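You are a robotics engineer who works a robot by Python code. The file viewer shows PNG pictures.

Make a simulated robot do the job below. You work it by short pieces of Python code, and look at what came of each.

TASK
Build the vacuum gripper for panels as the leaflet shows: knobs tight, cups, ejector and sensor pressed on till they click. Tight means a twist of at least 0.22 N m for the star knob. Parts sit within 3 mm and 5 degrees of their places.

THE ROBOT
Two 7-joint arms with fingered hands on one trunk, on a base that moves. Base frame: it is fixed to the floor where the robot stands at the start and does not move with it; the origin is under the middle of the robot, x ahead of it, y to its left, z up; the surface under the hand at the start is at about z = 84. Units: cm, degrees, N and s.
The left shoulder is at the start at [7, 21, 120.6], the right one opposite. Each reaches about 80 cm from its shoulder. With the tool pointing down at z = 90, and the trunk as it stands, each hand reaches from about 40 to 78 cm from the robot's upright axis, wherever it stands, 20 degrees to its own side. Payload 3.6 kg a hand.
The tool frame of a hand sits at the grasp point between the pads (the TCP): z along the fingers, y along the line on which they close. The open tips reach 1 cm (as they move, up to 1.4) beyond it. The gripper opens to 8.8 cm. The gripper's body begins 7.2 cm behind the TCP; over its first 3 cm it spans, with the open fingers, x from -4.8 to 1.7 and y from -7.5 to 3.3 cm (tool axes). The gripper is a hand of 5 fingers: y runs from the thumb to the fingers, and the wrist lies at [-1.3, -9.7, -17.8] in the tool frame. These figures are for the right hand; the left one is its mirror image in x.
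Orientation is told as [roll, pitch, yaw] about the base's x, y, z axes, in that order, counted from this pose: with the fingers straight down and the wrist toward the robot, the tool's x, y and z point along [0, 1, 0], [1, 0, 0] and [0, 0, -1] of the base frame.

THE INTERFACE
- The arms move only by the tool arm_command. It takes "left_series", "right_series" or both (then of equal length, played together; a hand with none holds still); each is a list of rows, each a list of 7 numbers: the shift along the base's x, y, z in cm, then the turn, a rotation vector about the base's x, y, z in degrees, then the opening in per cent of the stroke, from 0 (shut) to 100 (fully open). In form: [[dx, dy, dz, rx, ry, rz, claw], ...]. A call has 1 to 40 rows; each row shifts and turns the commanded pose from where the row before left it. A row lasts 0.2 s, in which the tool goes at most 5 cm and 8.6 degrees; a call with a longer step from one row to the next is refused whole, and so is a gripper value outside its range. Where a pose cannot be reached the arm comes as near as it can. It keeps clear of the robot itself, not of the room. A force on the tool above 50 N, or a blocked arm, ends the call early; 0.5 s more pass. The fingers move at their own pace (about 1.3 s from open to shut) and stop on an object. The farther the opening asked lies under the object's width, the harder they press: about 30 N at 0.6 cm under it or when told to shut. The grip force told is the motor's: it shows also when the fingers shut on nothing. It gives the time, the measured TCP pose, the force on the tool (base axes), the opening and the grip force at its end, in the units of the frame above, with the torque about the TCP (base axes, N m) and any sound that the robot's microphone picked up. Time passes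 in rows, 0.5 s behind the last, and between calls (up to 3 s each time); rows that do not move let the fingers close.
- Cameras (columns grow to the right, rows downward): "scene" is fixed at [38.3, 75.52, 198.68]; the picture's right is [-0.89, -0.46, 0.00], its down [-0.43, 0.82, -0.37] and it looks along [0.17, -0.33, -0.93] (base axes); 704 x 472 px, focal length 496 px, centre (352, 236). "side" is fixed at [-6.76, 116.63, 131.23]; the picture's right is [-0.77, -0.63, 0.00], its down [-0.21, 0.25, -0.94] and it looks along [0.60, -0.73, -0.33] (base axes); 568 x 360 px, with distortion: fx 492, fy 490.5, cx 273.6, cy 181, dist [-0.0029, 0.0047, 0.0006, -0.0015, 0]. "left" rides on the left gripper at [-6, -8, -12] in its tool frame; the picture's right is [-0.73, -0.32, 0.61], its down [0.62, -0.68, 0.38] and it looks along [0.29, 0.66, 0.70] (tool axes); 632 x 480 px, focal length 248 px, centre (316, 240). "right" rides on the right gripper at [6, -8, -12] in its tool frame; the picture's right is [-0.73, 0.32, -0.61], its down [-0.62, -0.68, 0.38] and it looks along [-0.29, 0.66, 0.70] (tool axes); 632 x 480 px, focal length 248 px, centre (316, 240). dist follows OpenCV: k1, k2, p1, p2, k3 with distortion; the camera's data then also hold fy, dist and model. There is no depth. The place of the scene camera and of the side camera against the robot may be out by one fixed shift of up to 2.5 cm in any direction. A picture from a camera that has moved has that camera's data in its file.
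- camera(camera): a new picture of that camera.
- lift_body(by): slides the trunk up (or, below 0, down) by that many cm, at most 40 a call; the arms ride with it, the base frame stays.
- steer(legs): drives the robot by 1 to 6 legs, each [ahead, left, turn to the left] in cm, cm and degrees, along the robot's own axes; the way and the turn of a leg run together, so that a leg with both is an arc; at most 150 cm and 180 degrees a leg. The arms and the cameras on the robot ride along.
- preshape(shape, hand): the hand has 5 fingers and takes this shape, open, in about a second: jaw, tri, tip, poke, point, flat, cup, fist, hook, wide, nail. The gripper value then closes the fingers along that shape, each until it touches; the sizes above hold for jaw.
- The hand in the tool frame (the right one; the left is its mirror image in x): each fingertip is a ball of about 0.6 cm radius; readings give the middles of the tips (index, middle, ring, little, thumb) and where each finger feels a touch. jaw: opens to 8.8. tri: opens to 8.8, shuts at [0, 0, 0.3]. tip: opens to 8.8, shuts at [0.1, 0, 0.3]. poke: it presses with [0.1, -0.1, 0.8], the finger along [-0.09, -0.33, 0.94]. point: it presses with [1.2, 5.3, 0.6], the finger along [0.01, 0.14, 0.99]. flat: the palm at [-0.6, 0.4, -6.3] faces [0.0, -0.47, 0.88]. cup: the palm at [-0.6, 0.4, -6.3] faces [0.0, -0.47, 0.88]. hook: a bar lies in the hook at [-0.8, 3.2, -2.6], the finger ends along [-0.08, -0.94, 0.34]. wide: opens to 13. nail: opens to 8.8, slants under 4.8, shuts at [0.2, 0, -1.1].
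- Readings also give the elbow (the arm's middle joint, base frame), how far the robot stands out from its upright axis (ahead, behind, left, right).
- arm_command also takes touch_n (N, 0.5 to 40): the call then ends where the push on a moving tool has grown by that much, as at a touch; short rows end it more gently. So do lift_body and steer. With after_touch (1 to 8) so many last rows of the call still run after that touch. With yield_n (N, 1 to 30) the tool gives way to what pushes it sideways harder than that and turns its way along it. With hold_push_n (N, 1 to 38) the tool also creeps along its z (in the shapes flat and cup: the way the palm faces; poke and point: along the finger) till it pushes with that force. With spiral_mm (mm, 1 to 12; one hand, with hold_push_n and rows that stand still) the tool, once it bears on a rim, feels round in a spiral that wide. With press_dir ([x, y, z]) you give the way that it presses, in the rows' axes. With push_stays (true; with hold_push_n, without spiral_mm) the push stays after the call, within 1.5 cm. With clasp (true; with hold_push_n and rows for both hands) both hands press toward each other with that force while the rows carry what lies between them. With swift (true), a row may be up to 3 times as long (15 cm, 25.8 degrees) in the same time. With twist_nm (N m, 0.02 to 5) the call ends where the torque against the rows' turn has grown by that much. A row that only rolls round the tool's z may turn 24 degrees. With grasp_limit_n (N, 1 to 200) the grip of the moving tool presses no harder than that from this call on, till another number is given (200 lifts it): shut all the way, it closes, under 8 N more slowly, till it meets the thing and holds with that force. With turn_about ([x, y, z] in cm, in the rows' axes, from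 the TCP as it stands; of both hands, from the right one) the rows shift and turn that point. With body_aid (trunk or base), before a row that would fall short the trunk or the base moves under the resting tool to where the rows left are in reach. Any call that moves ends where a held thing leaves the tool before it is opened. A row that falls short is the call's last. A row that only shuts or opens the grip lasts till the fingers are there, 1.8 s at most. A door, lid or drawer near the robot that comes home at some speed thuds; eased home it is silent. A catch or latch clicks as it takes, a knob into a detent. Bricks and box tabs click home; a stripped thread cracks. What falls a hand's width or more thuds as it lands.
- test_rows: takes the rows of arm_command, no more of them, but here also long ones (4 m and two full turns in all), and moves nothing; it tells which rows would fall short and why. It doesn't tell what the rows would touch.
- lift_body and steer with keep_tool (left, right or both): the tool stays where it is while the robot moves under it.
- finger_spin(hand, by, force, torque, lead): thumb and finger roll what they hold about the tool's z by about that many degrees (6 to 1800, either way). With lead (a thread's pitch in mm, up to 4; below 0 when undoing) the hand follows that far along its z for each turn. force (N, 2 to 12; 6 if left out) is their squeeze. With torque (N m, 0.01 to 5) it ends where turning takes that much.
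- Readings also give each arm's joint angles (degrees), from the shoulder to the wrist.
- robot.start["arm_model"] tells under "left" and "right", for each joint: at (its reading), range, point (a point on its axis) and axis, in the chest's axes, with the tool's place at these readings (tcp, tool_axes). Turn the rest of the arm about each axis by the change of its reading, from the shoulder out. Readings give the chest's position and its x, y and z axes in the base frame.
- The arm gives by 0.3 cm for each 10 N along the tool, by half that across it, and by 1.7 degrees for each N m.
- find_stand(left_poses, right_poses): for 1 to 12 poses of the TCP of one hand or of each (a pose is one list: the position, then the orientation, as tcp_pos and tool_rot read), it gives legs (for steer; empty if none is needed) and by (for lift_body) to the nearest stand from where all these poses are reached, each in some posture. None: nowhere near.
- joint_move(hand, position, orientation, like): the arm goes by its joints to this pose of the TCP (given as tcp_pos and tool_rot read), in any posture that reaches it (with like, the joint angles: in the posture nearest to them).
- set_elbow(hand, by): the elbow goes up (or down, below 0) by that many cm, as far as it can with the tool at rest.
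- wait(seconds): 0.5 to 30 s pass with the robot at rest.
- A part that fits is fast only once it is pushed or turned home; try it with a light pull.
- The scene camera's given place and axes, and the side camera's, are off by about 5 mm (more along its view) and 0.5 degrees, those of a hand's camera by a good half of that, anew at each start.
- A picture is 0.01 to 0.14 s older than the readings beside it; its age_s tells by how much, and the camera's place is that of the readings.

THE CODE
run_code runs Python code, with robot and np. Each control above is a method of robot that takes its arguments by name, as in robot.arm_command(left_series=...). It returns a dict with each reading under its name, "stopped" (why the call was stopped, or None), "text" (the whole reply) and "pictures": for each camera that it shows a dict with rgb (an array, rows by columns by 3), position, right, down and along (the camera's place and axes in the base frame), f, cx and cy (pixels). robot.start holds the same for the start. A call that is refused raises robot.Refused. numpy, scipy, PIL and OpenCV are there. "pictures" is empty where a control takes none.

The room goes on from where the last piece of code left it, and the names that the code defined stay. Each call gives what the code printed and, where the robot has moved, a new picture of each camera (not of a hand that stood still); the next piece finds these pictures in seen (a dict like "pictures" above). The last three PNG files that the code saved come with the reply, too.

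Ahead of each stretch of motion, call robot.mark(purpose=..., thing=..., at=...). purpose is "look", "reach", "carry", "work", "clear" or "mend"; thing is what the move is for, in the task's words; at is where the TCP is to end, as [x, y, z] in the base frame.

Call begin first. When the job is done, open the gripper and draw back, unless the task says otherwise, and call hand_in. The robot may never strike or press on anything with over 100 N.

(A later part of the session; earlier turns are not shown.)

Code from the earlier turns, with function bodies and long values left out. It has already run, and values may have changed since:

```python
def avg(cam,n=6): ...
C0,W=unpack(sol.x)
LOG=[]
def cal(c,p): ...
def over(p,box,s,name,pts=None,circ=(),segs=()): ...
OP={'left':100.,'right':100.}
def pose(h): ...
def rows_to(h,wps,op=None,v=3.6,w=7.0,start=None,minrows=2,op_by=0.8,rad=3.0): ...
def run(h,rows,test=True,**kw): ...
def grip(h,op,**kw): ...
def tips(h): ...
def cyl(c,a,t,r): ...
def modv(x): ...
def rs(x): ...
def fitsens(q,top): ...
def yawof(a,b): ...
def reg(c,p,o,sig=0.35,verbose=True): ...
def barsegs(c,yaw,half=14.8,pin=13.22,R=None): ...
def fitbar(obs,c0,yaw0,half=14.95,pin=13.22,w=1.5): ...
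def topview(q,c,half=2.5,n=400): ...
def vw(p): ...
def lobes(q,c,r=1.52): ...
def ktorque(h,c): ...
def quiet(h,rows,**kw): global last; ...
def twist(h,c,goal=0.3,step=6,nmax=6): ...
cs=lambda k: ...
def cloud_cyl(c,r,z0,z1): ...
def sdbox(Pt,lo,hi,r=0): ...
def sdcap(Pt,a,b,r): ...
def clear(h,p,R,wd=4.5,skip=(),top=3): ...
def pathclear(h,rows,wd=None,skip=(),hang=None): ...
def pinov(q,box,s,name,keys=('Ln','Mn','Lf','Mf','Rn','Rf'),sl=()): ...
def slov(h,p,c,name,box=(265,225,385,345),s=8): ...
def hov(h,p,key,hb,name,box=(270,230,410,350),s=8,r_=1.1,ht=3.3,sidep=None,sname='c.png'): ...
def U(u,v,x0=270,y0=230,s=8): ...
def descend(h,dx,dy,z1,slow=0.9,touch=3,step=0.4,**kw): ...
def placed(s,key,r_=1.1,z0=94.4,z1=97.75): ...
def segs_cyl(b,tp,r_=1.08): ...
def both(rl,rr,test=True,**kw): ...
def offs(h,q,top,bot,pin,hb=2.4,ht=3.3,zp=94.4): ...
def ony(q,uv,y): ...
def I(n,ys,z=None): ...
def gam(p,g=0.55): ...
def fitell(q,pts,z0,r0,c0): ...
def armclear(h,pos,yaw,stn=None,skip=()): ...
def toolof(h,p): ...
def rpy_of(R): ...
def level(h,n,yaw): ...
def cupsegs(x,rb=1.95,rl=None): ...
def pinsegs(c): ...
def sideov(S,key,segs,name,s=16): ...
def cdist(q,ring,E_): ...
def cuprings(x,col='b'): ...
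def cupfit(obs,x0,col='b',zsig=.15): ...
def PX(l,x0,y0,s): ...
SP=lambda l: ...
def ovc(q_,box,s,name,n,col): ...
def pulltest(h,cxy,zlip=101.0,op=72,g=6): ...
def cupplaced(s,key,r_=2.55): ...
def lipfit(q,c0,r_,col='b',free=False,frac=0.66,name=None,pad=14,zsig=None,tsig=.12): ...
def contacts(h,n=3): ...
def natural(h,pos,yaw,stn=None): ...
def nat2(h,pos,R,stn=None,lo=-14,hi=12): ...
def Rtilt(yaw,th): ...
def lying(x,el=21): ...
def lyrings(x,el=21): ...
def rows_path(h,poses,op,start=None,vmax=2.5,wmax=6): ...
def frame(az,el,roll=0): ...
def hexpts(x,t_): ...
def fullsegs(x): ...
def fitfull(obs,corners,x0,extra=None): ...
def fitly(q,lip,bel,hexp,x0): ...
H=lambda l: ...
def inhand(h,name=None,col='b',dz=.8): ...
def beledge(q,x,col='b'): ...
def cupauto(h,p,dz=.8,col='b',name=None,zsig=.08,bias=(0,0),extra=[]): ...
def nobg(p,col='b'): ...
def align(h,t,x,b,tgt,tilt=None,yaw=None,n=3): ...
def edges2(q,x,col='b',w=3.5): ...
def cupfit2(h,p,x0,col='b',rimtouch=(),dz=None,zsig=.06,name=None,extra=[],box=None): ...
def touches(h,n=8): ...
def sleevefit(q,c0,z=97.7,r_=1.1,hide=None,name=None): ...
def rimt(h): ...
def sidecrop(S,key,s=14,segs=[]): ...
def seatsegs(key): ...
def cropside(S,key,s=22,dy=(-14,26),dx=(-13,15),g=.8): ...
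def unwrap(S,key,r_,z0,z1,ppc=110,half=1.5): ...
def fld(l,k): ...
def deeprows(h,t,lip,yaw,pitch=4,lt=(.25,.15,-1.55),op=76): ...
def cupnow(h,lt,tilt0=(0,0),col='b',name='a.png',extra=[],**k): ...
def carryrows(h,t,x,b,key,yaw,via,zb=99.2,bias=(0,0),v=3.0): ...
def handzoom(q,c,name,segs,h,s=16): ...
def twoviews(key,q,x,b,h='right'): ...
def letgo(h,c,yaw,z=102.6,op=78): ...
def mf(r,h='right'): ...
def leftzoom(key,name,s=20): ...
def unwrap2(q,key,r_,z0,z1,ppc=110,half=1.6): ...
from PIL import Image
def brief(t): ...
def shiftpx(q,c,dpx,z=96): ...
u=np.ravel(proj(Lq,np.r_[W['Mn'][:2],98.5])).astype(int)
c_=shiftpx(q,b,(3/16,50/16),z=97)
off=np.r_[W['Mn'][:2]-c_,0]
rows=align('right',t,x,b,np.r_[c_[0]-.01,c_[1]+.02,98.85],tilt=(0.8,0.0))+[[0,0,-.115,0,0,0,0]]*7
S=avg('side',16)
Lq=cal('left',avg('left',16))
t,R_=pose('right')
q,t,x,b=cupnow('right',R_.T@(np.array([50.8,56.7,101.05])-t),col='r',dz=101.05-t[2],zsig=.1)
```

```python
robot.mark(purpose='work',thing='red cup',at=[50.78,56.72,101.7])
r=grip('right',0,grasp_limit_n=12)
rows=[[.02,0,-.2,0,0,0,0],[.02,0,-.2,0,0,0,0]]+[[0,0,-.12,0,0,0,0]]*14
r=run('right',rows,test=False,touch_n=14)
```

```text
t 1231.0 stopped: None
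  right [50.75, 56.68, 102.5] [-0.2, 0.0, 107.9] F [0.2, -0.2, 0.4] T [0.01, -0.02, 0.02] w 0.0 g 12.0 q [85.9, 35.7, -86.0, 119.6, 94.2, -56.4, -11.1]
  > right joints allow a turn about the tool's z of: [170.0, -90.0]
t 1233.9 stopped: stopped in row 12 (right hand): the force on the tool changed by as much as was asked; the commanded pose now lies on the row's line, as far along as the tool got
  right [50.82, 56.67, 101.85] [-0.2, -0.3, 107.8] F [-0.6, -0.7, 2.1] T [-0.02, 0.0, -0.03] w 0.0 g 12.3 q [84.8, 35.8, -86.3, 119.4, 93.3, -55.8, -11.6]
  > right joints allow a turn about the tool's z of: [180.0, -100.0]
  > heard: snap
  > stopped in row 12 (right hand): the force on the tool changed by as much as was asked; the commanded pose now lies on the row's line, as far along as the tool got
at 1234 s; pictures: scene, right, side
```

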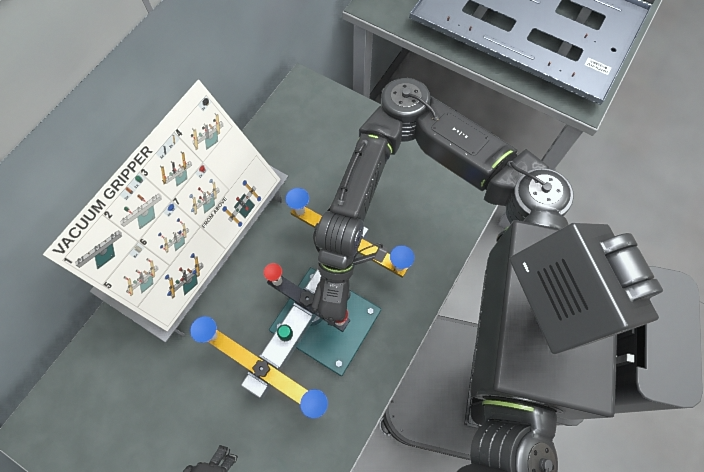

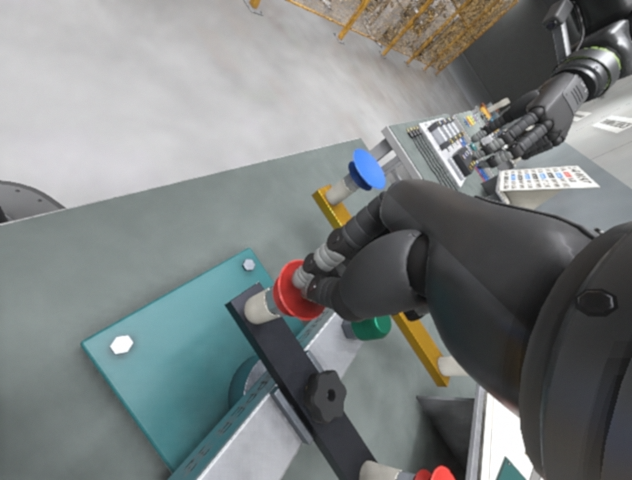

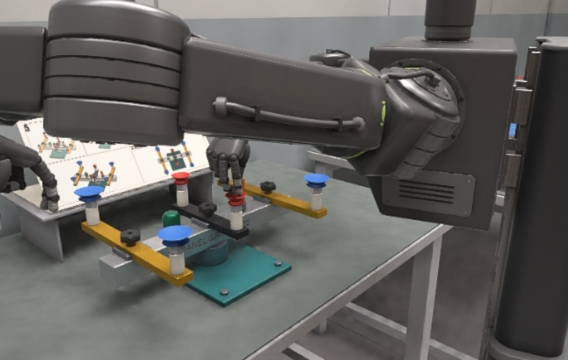

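```python
robot.mark(purpose='work',thing='red cup',at=[50.8,56.7,100.4])
r=pulltest('right',[50.8,56.72],zlip=100.95,op=58)
```

```text
t 1237.2 stopped: None
  right [50.76, 56.68, 100.38] [-0.2, 0.2, 107.8] F [-0.2, 0.1, 0.6] T [0.02, 0.02, 0.01] w 5.1 g 0.0 q [83.4, 35.7, -87.4, 119.2, 91.2, -55.2, -11.6]
  > right joints allow a turn about the tool's z of: [180.0, -110.0]
t 1239.3 stopped: None
  right [50.81, 56.67, 100.22] [-0.2, 0.2, 107.9] F [-1.4, 1.3, 0.1] T [0.01, 0.05, 0.02] w 2.64 g 6.2 q [83.3, 35.6, -87.4, 119.2, 91.1, -55.2, -11.6]
  > right joints allow a turn about the tool's z of: [180.0, -110.0]
  tips [[0.67, 1.86, 0.38], [-0.68, 1.92, 0.33], [-2.12, -0.57, -5.25], [-2.99, -0.64, -5.63], [0.02, -2.01, 0.15]] [('right_touch', [[0.54, 1.46, 0.28], [-0.63, 1.59, 0.22], None, None, [0.14, -1.56, 0.02]])]
t 1240.7 stopped: stopped in row 4 (right hand): the force on the tool changed by as much as was asked; the commanded pose now lies on the row's line, as far along as the tool got
  right [50.76, 56.66, 100.25] [-0.3, 0.2, 107.9] F [0.3, 2.9, 0.1] T [-0.01, -0.04, 0.02] w 2.61 g 5.9 q [83.3, 35.6, -87.4, 119.4, 91.0, -55.2, -11.4]
  > right joints allow a turn about the tool's z of: [180.0, -110.0]
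  > stopped in row 4 (right hand): the force on the tool changed by as much as was asked; the commanded pose now lies on the row's line, as far along as the tool got
rose 0.03
  tips [[0.67, 1.86, 0.38], [-0.79, 1.89, 0.31], [-2.17, -0.28, -5.41], [-3.06, -0.4, -5.9], [0.02, -2.01, 0.15]] [('right_touch', [[0.51, 1.44, 0.19], [-0.65, 1.46, 0.28], None, None, [-0.02, -1.57, -0.03]])]
at 1241 s; pictures: scene, right, side
```

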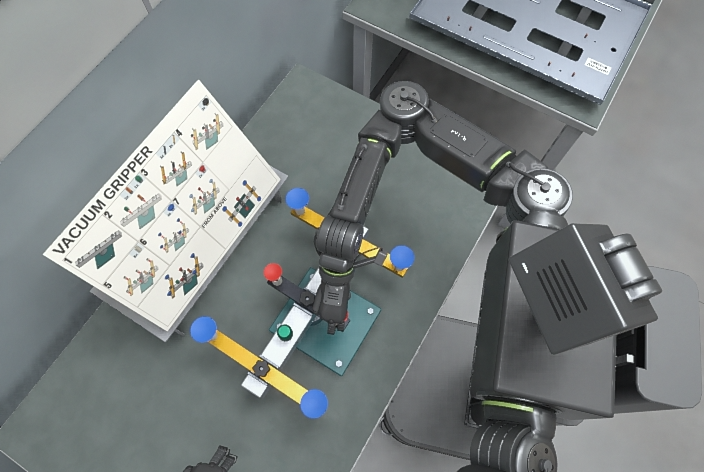

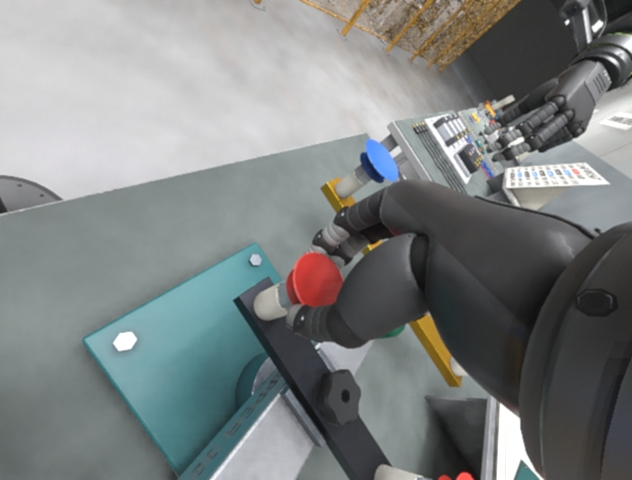

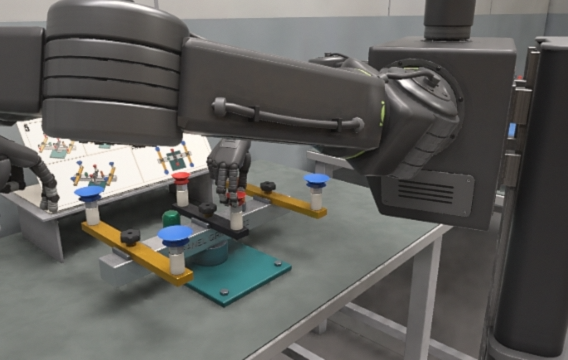

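```python
cupplaced('r2','Mn',r_=1.9)
p=pose('right')[0]
op_rows=[[0,0,0,0,0,0,o] for o in (38,52,66,70)]
OP['right']=70
rows=op_rows+rows_to('right',[(p[0],p[1],109,108),(57,22,112,70)],op=100,rad=4,v=4.0)
print(len(rows),pathclear('right',rows[4:],skip=('Mn',)))
robot.mark(purpose='clear',thing='red cup',at=[57,22,112])
r=run('right',rows)
C=avg('scene',12); S=avg('side',12); Rr=avg('right',8)
Image.fromarray(np.clip(C['rgb'],0,255).astype('uint8')[60:440,30:470]).resize((1320,1140),Image.BICUBIC).save('a.png')
Image.fromarray(np.clip(S['rgb'],0,255).astype('uint8')[130:320,50:350]).resize((1500,950),Image.BICUBIC).save('b.png')
Image.fromarray(np.clip(Rr['rgb'],0,255).astype('uint8')).resize((1264,960),Image.BICUBIC).save('c.png')
```

```text
18 [(5.8, 'barM'), (6.4, 'ej'), (6.4, 'knobM'), (9.7, 'Rn')]
t 1246.9 stopped: None
  right [56.96, 22.0, 112.11] [0.0, -0.1, 70.0] F [-0.2, 0.0, 0.4] T [0.01, 0.0, -0.01] w 8.56 g 0.0 q [90.6, 100.0, -71.3, 124.8, 118.7, -73.0, -28.8]
  > right joints allow a turn about the tool's z of: [60.0, -20.0]
at 1247 s; pictures: scene, right, side, a.png, b.png, c.png
```

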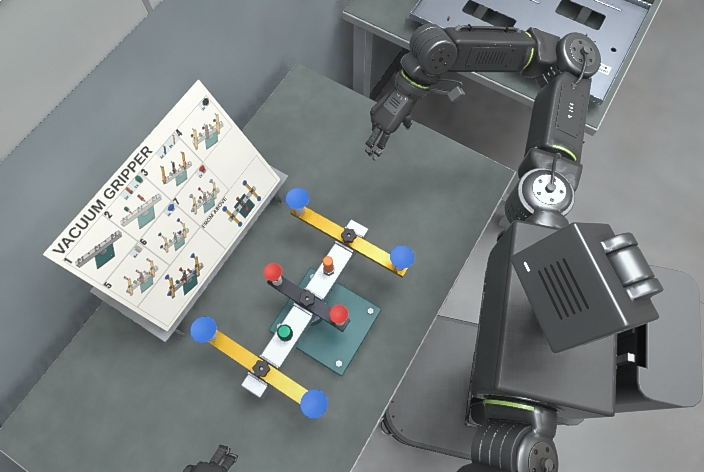

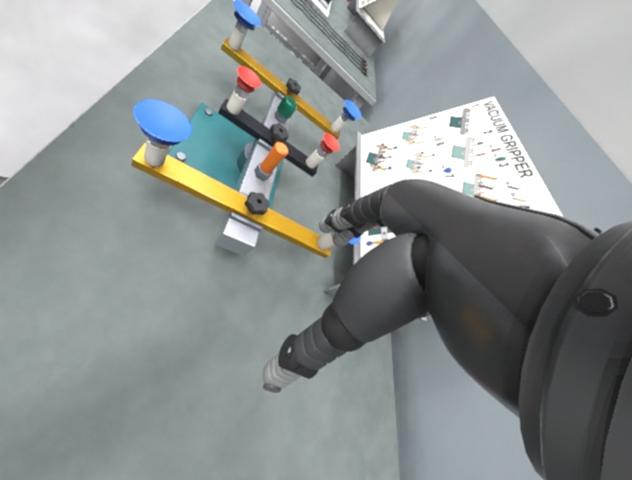

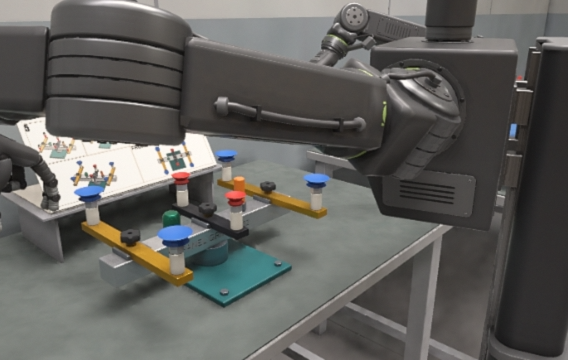

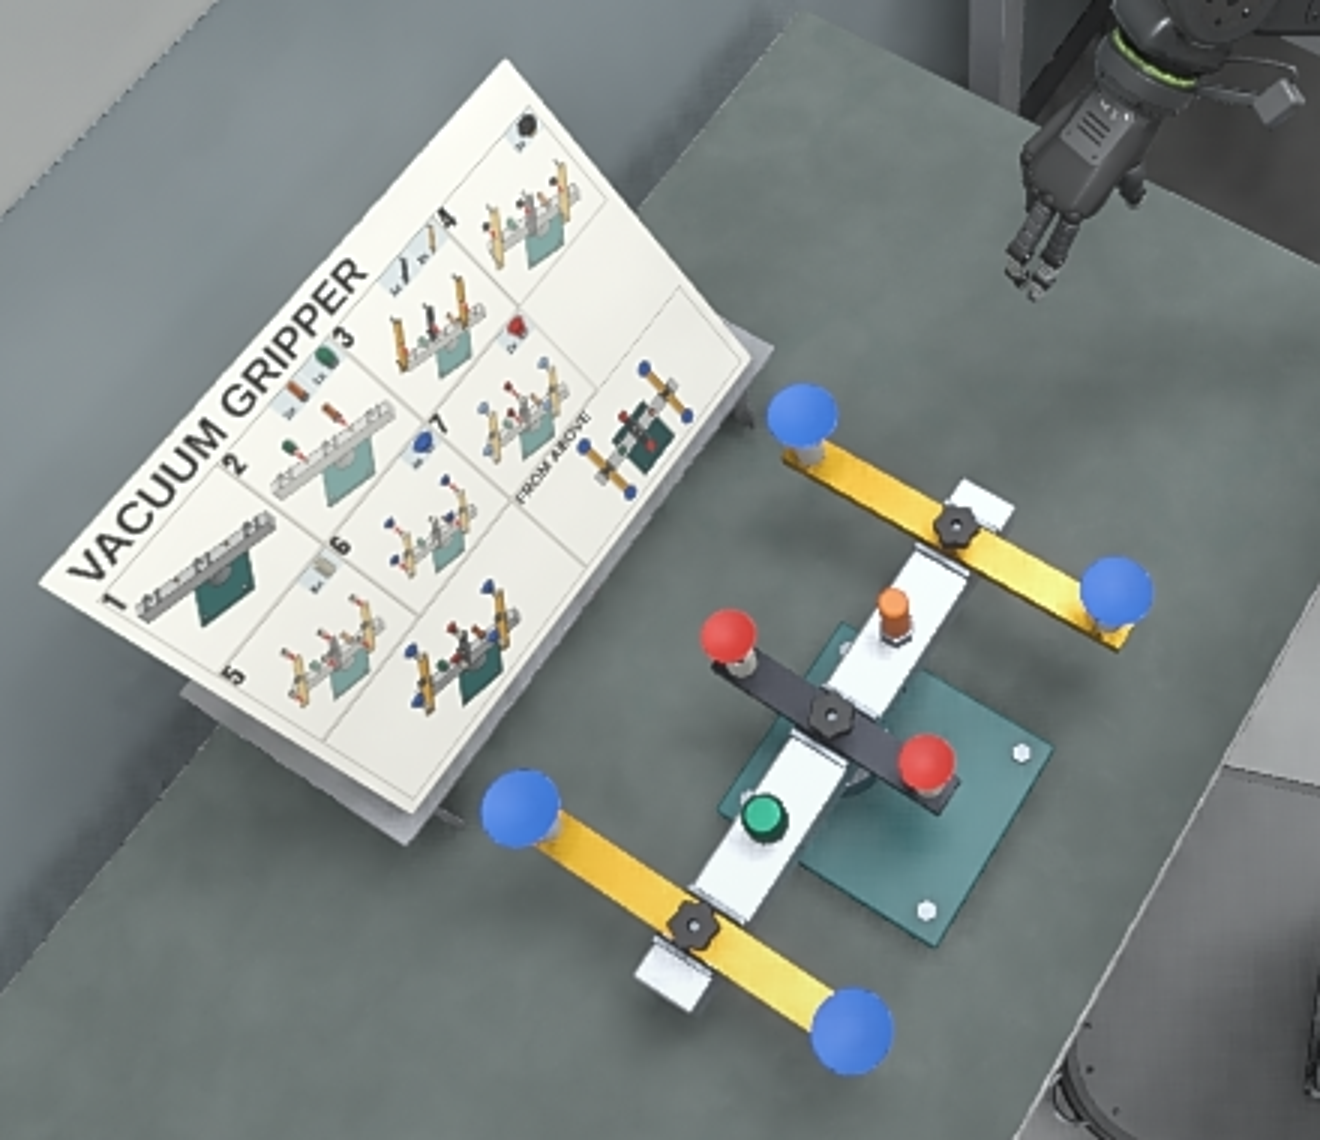

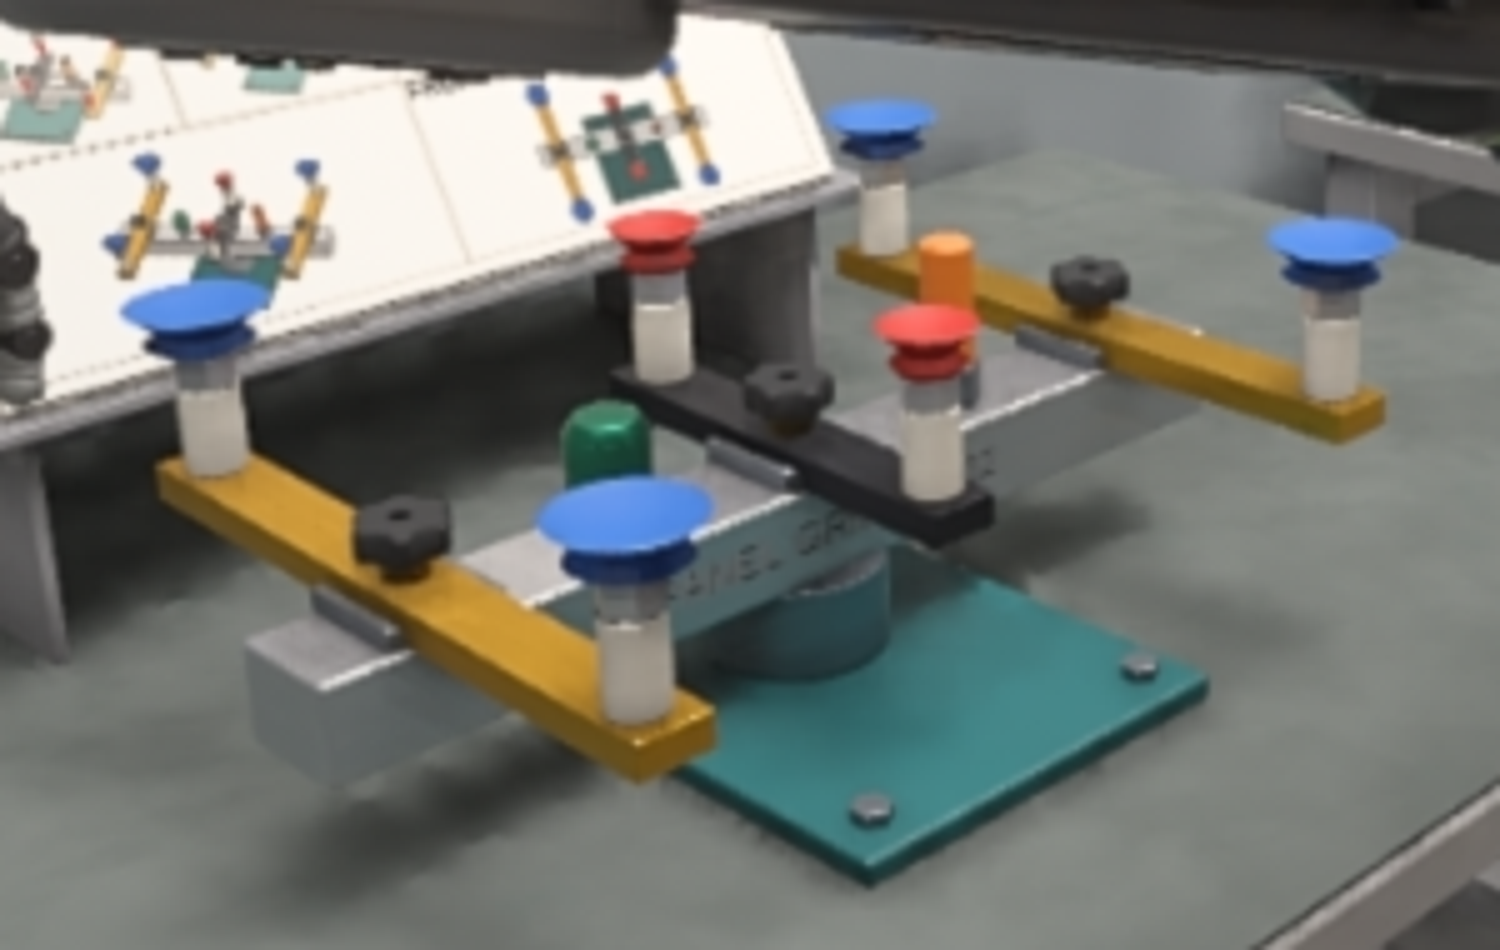

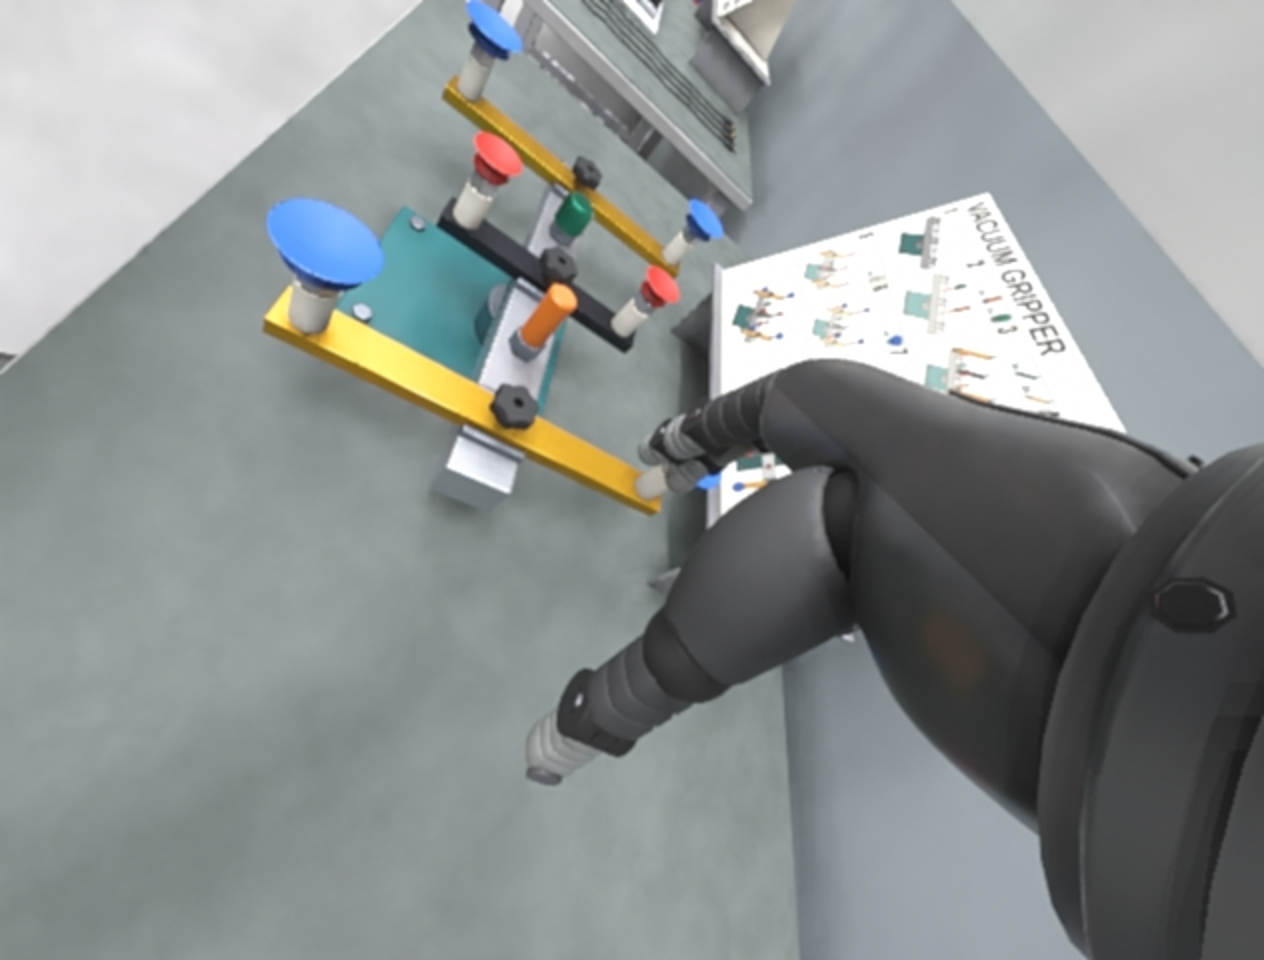

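```python
S=avg('side',24)
ims=[unwrap(S,k,1.1,94.0,101.5,ppc=80) for k in ('Lf','Ln','Mf','Mn','Rf','Rn')]
wd=sum(i.width for i in ims); o=Image.new('RGB',(wd,ims[0].height)); xx=0
for i in ims: o.paste(i,(xx,0)); xx+=i.width
o.save('a.png')
qs_=dict(C0['side']); qs_['rgb']=S['rgb']
segs=[]
for k in ('Lf','Ln','Mf','Mn','Rf','Rn'):
    segs+=cuprings(np.r_[W[k][:2],100.9,0,0],'r' if k[0]=='M' else 'b')[:1]+pinsegs(W[k])[:1]
over(qs_,(60,140,340,300),5,'b.png',segs=segs)
for i,t_ in enumerate(LOG):
    d=brief(t_)
    h_=[l for l in t_.split('\n') if l.startswith('heard')]
    tz=[(h,eval(d[h+'_ft_torque'])[2]) for h in('left','right') if h+'_ft_torque' in d and abs(eval(d[h+'_ft_torque'])[2])>.18]
    if h_ or tz: print(i,d['time_s'],'L',d['left_tcp_pos'],'R',d['right_tcp_pos'],h_,tz)
```

```text
11 33.6 L [58.21, 47.48, 96.9] R [52.5, 10.7, 103.92] ['heard: snap'] []
21 60.4 L [58.99, 64.76, 95.41] R [52.48, 10.75, 104.04] ['heard: snap'] []
53 221.8 L [53.08, 77.22, 105.03] R [58.81, 56.96, 96.52] [] [('right', 0.19)]
63 296.3 L [52.93, 77.09, 105.01] R [58.77, 56.37, 96.04] [] [('right', 0.3)]
89 608.3 L [59.94, 73.11, 96.16] R [63.64, 15.27, 93.92] [] [('left', 0.19)]
90 609.6 L [59.95, 73.11, 96.13] R [63.62, 15.28, 93.95] [] [('left', 0.2)]
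91 610.8 L [60.08, 73.17, 96.11] R [63.65, 15.25, 93.92] [] [('left', 0.25)]
92 612.2 L [60.06, 73.13, 96.11] R [63.63, 15.26, 93.93] [] [('left', 0.29)]
137 798.2 L [73.03, 71.75, 101.9] R [73.04, 0.12, 101.01] ['heard: snap'] []
145 824.9 L [49.42, 69.05, 105.66] R [73.18, 0.06, 100.91] ['heard: thud'] []
235 1042.6 L [50.02, 77.22, 110.0] R [44.7, 39.75, 101.76] ['heard: snap'] []
268 1122.5 L [71.25, 38.16, 101.95] R [68.03, 15.14, 103.15] ['heard: snap'] []
280 1154.0 L [53.5, 92.17, 107.99] R [46.79, 74.01, 101.89] ['heard: snap'] []
294 1194.4 L [53.54, 92.17, 108.06] R [67.04, 55.49, 101.79] ['heard: snap'] []
307 1233.9 L [53.55, 91.98, 108.0] R [50.82, 56.67, 101.85] ['heard: snap'] []
at 1247 s; pictures: a.png, b.png
```

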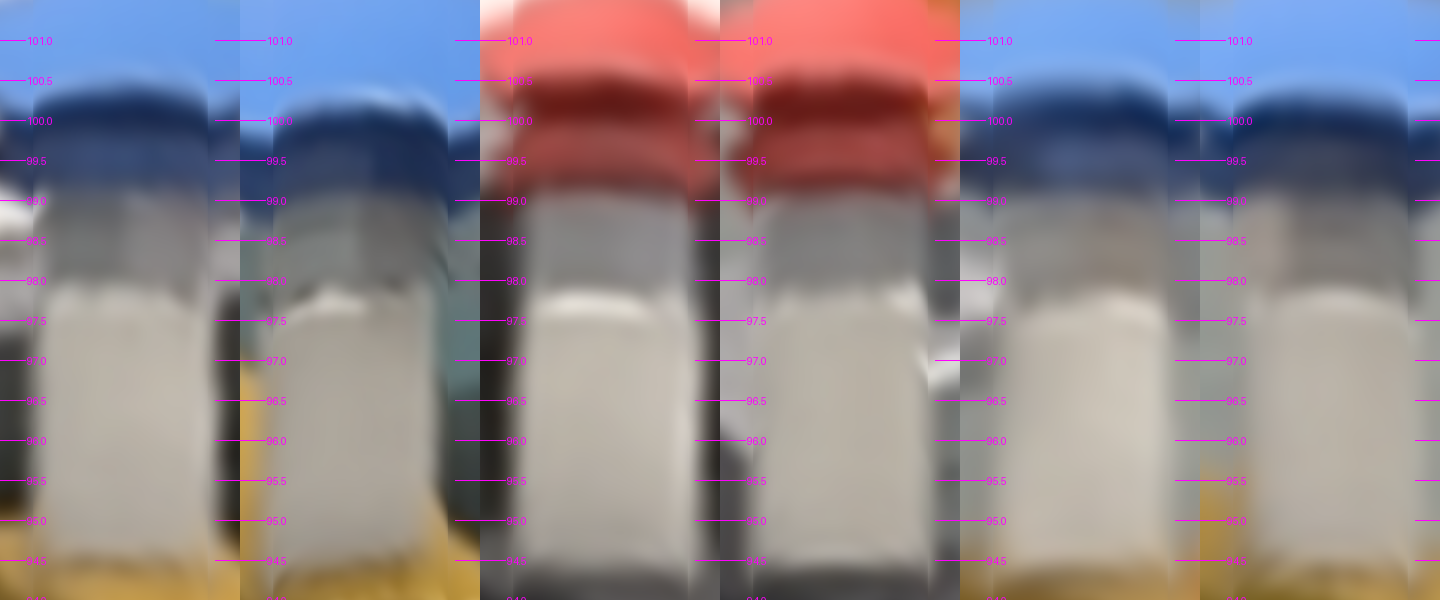

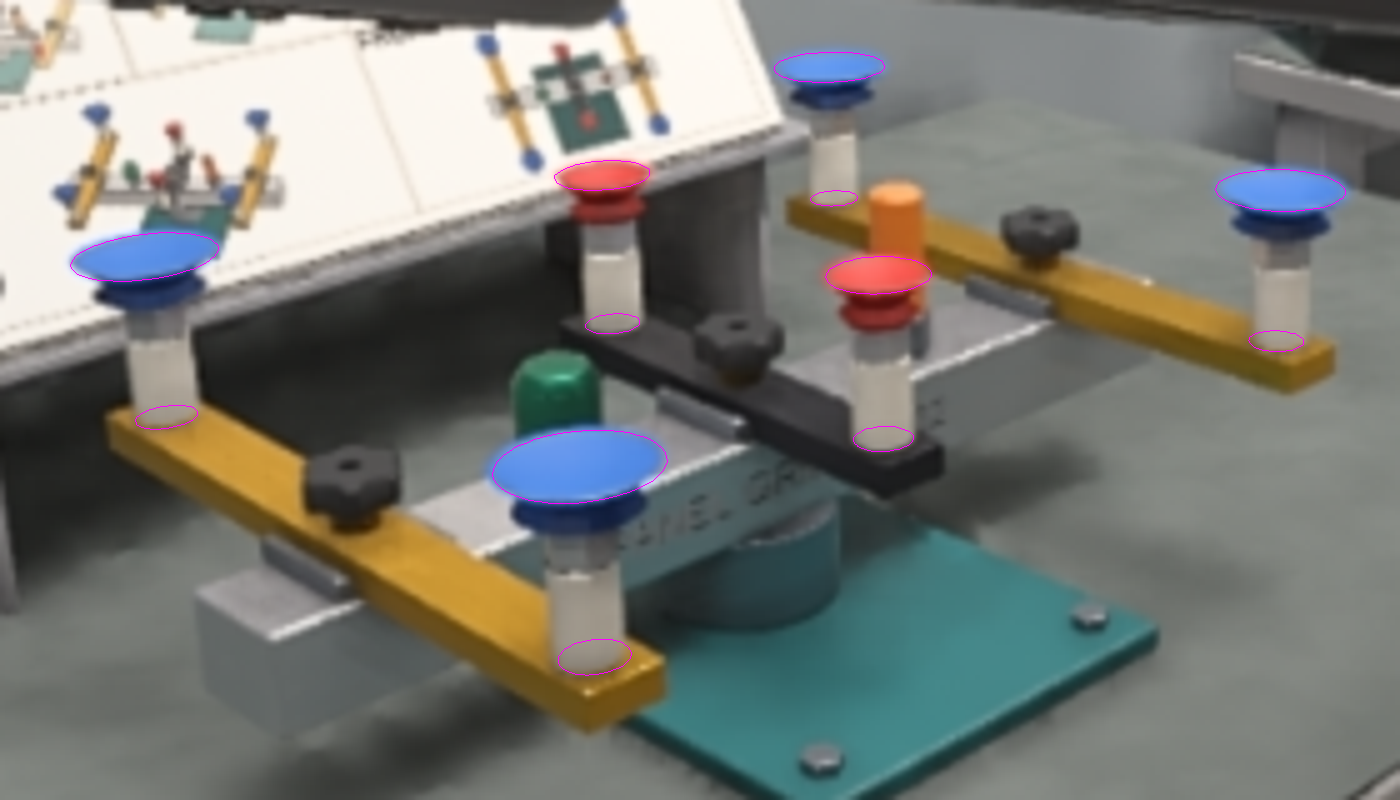

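```python
for i,t_ in enumerate(LOG):
    if not 44<=i<=93: continue
    d=brief(t_); prev=brief(LOG[i-1])
    other=[l[:230] for l in t_.split('\n') if not l.startswith(('time_s','left_','right_','left j','right j','trunk travel','robot x','stands out','chest '))]
    def mv(h):
        a=np.array(eval(d[h+'_tcp_pos'])); b=np.array(eval(prev[h+'_tcp_pos'])); return np.abs(a-b).max()+abs(float(d[h+'_width'])-float(prev[h+'_width']))+abs(eval(d[h+'_tool_rot'])[2]-eval(prev[h+'_tool_rot'])[2])
    h=min(('left','right'),key=lambda h:eval(d[h+'_tcp_pos'])[2] if eval(d[h+'_tcp_pos'])[1]>35 else 999)
    print(i,d['time_s'],h[0],d[h+'_tcp_pos'],eval(d[h+'_tool_rot'])[2],'Tz',eval(d[h+'_ft_torque'])[2],'w',d[h+'_width'],'g',d[h+'_grip_force'],other)
```

```text
44 130.8 l [53.01, 77.05, 105.12] -75.0 Tz 0.0 w 3.64 g 0.0 []
45 131.7 l [53.01, 77.05, 105.12] -75.0 Tz 0.0 w 3.64 g 0.1 []
46 133.6 l [53.01, 77.05, 105.12] -75.0 Tz -0.02 w 3.64 g 0.1 []
47 135.2 l [53.01, 77.05, 105.12] -75.0 Tz 0.03 w 3.64 g 0.0 []
48 140.3 r [59.05, 56.16, 98.26] 80.1 Tz 0.03 w 3.12 g 3.1 []
49 143.3 r [58.75, 56.01, 96.92] 80.1 Tz -0.02 w 2.83 g 4.3 ["stopped in row 12 (right hand): the force on the tool changed by as much as was asked; the commanded pose now lies on the row's line, as far along as the tool got"]
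50 165.7 r [58.92, 56.12, 96.61] 80.1 Tz 0.0 w 3.12 g 0.1 ['fingers rolled: 362.0', 'strokes: 11']
51 213.9 r [58.7, 56.03, 96.19] 80.0 Tz 0.0 w 2.99 g 8.8 ['fingers rolled: 774.0', 'strokes: 20', 'stopped: the arm has no room for the strokes']
52 214.7 r [58.67, 56.04, 96.19] 79.8 Tz 0.01 w 2.49 g 22.2 []
53 221.8 r [58.81, 56.96, 96.52] 30.6 Tz 0.19 w 1.41 g 22.2 []
54 224.1 r [58.62, 57.04, 96.56] 30.9 Tz 0.03 w 4.77 g 0.1 []
55 225.4 r [59.05, 55.11, 96.03] 30.0 Tz 0.0 w 4.72 g 0.1 []
56 286.4 r [60.74, 54.4, 96.15] 49.9 Tz 0.0 w 4.48 g 0.0 ['fingers rolled: 150.0', 'strokes: 7', 'stopped: it turns too hard, or the strokes slip, at about 0.02 N m']
57 288.0 r [58.87, 56.11, 96.19] 54.6 Tz 0.03 w 4.48 g 0.0 []
58 288.9 r [58.63, 55.75, 96.92] 54.6 Tz -0.05 w 7.44 g 0.1 []
59 290.9 r [58.97, 56.04, 96.08] 54.6 Tz -0.04 w 4.04 g 0.0 []
60 293.1 r [59.0, 56.01, 96.06] 54.6 Tz 0.01 w 2.64 g 14.1 []
61 294.2 r [58.96, 56.06, 96.06] 49.2 Tz 0.11 w 2.54 g 14.0 []
62 295.2 r [58.87, 56.11, 96.14] 43.0 Tz 0.13 w 2.56 g 14.4 []
63 296.3 r [58.77, 56.37, 96.04] 37.4 Tz 0.3 w 2.54 g 14.0 []
64 299.1 r [58.85, 56.16, 96.15] 37.4 Tz -0.01 w 4.5 g 0.1 []
65 303.5 l [52.97, 77.0, 105.03] -75.0 Tz 0.03 w 3.64 g 0.2 []
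66 304.4 l [53.02, 76.94, 105.26] -75.0 Tz 0.01 w 3.64 g 0.0 []
67 306.5 l [53.02, 76.96, 105.26] -75.0 Tz -0.01 w 3.64 g 0.1 []
68 308.1 l [53.02, 76.95, 105.26] -75.0 Tz -0.03 w 3.64 g 0.0 []
69 312.7 r [57.84, 39.08, 98.3] 55.1 Tz 0.0 w 3.05 g 7.2 []
70 315.8 r [58.1, 39.16, 96.71] 55.1 Tz -0.01 w 3.0 g 7.1 ["stopped in row 12 (right hand): the force on the tool changed by as much as was asked; the commanded pose now lies on the row's line, as far along as the tool got"]
71 375.1 r [58.12, 39.2, 96.4] 55.1 Tz -0.01 w 3.8 g 0.1 ['fingers rolled: 1048.0', 'strokes: 30']
72 419.3 r [57.8, 39.37, 96.08] 10.8 Tz -0.02 w 3.85 g 0.1 ['fingers rolled: 193.0', 'strokes: 7', 'stopped: it turns too hard, or the strokes slip, at about 0.40 N m']
73 422.8 l [53.02, 76.92, 105.27] -75.0 Tz -0.02 w 3.64 g 0.0 []
74 423.7 l [53.02, 76.92, 105.27] -75.0 Tz -0.02 w 3.64 g 0.1 []
75 428.3 l [37.13, 33.56, 90.93] -113.7 Tz 0.0 w 6.99 g 0.1 []
76 429.4 l [37.14, 33.53, 90.98] -113.7 Tz 0.0 w 8.06 g 0.0 []
77 436.5 l [37.37, 33.51, 85.93] -68.2 Tz -0.02 w 4.45 g 0.0 []
78 438.3 l [37.37, 33.53, 85.91] -68.2 Tz 0.03 w 2.95 g 6.9 []
79 445.3 l [59.88, 73.33, 98.25] -22.2 Tz 0.0 w 2.95 g 7.0 []
80 449.7 l [59.81, 73.07, 97.65] -22.2 Tz -0.01 w 2.99 g 6.9 ["stopped in row 6 (left hand): the force on the tool changed by as much as was asked; the commanded pose now lies on the row's line, as far along as the tool got"]
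81 459.5 l [60.16, 73.26, 96.68] -22.1 Tz 0.0 w 2.99 g 7.1 []
82 521.7 l [60.02, 73.28, 95.99] -22.1 Tz 0.02 w 3.35 g 0.0 ['fingers rolled: 1061.0', 'strokes: 30']
83 592.9 l [60.75, 71.92, 95.94] -122.9 Tz 0.02 w 5.68 g 0.1 ['fingers rolled: 367.0', 'strokes: 9']
84 598.8 l [60.07, 73.18, 98.75] -65.1 Tz -0.04 w 5.34 g 0.1 []
85 599.9 l [60.06, 73.22, 98.81] -65.1 Tz 0.0 w 7.92 g 0.1 []
86 602.4 l [59.94, 73.23, 96.24] -64.9 Tz 0.01 w 5.05 g 0.2 []
87 605.7 l [59.91, 73.11, 96.16] -65.1 Tz 0.0 w 2.57 g 14.0 []
88 607.0 l [59.96, 73.13, 96.19] -69.8 Tz 0.09 w 2.4 g 13.8 []
89 608.3 l [59.94, 73.11, 96.16] -74.5 Tz 0.19 w 2.4 g 13.5 []
90 609.6 l [59.95, 73.11, 96.13] -79.2 Tz 0.2 w 2.4 g 13.7 []
91 610.8 l [60.08, 73.17, 96.11] -84.2 Tz 0.25 w 2.33 g 14.0 []
92 612.2 l [60.06, 73.13, 96.11] -89.3 Tz 0.29 w 2.44 g 14.0 []
93 619.4 l [60.03, 73.17, 96.14] -89.1 Tz 0.01 w 4.59 g 0.1 []
at 1247 s; pictures: none, as the robot has not moved
```

Request:
hand_in()

```text
Handed in.
```

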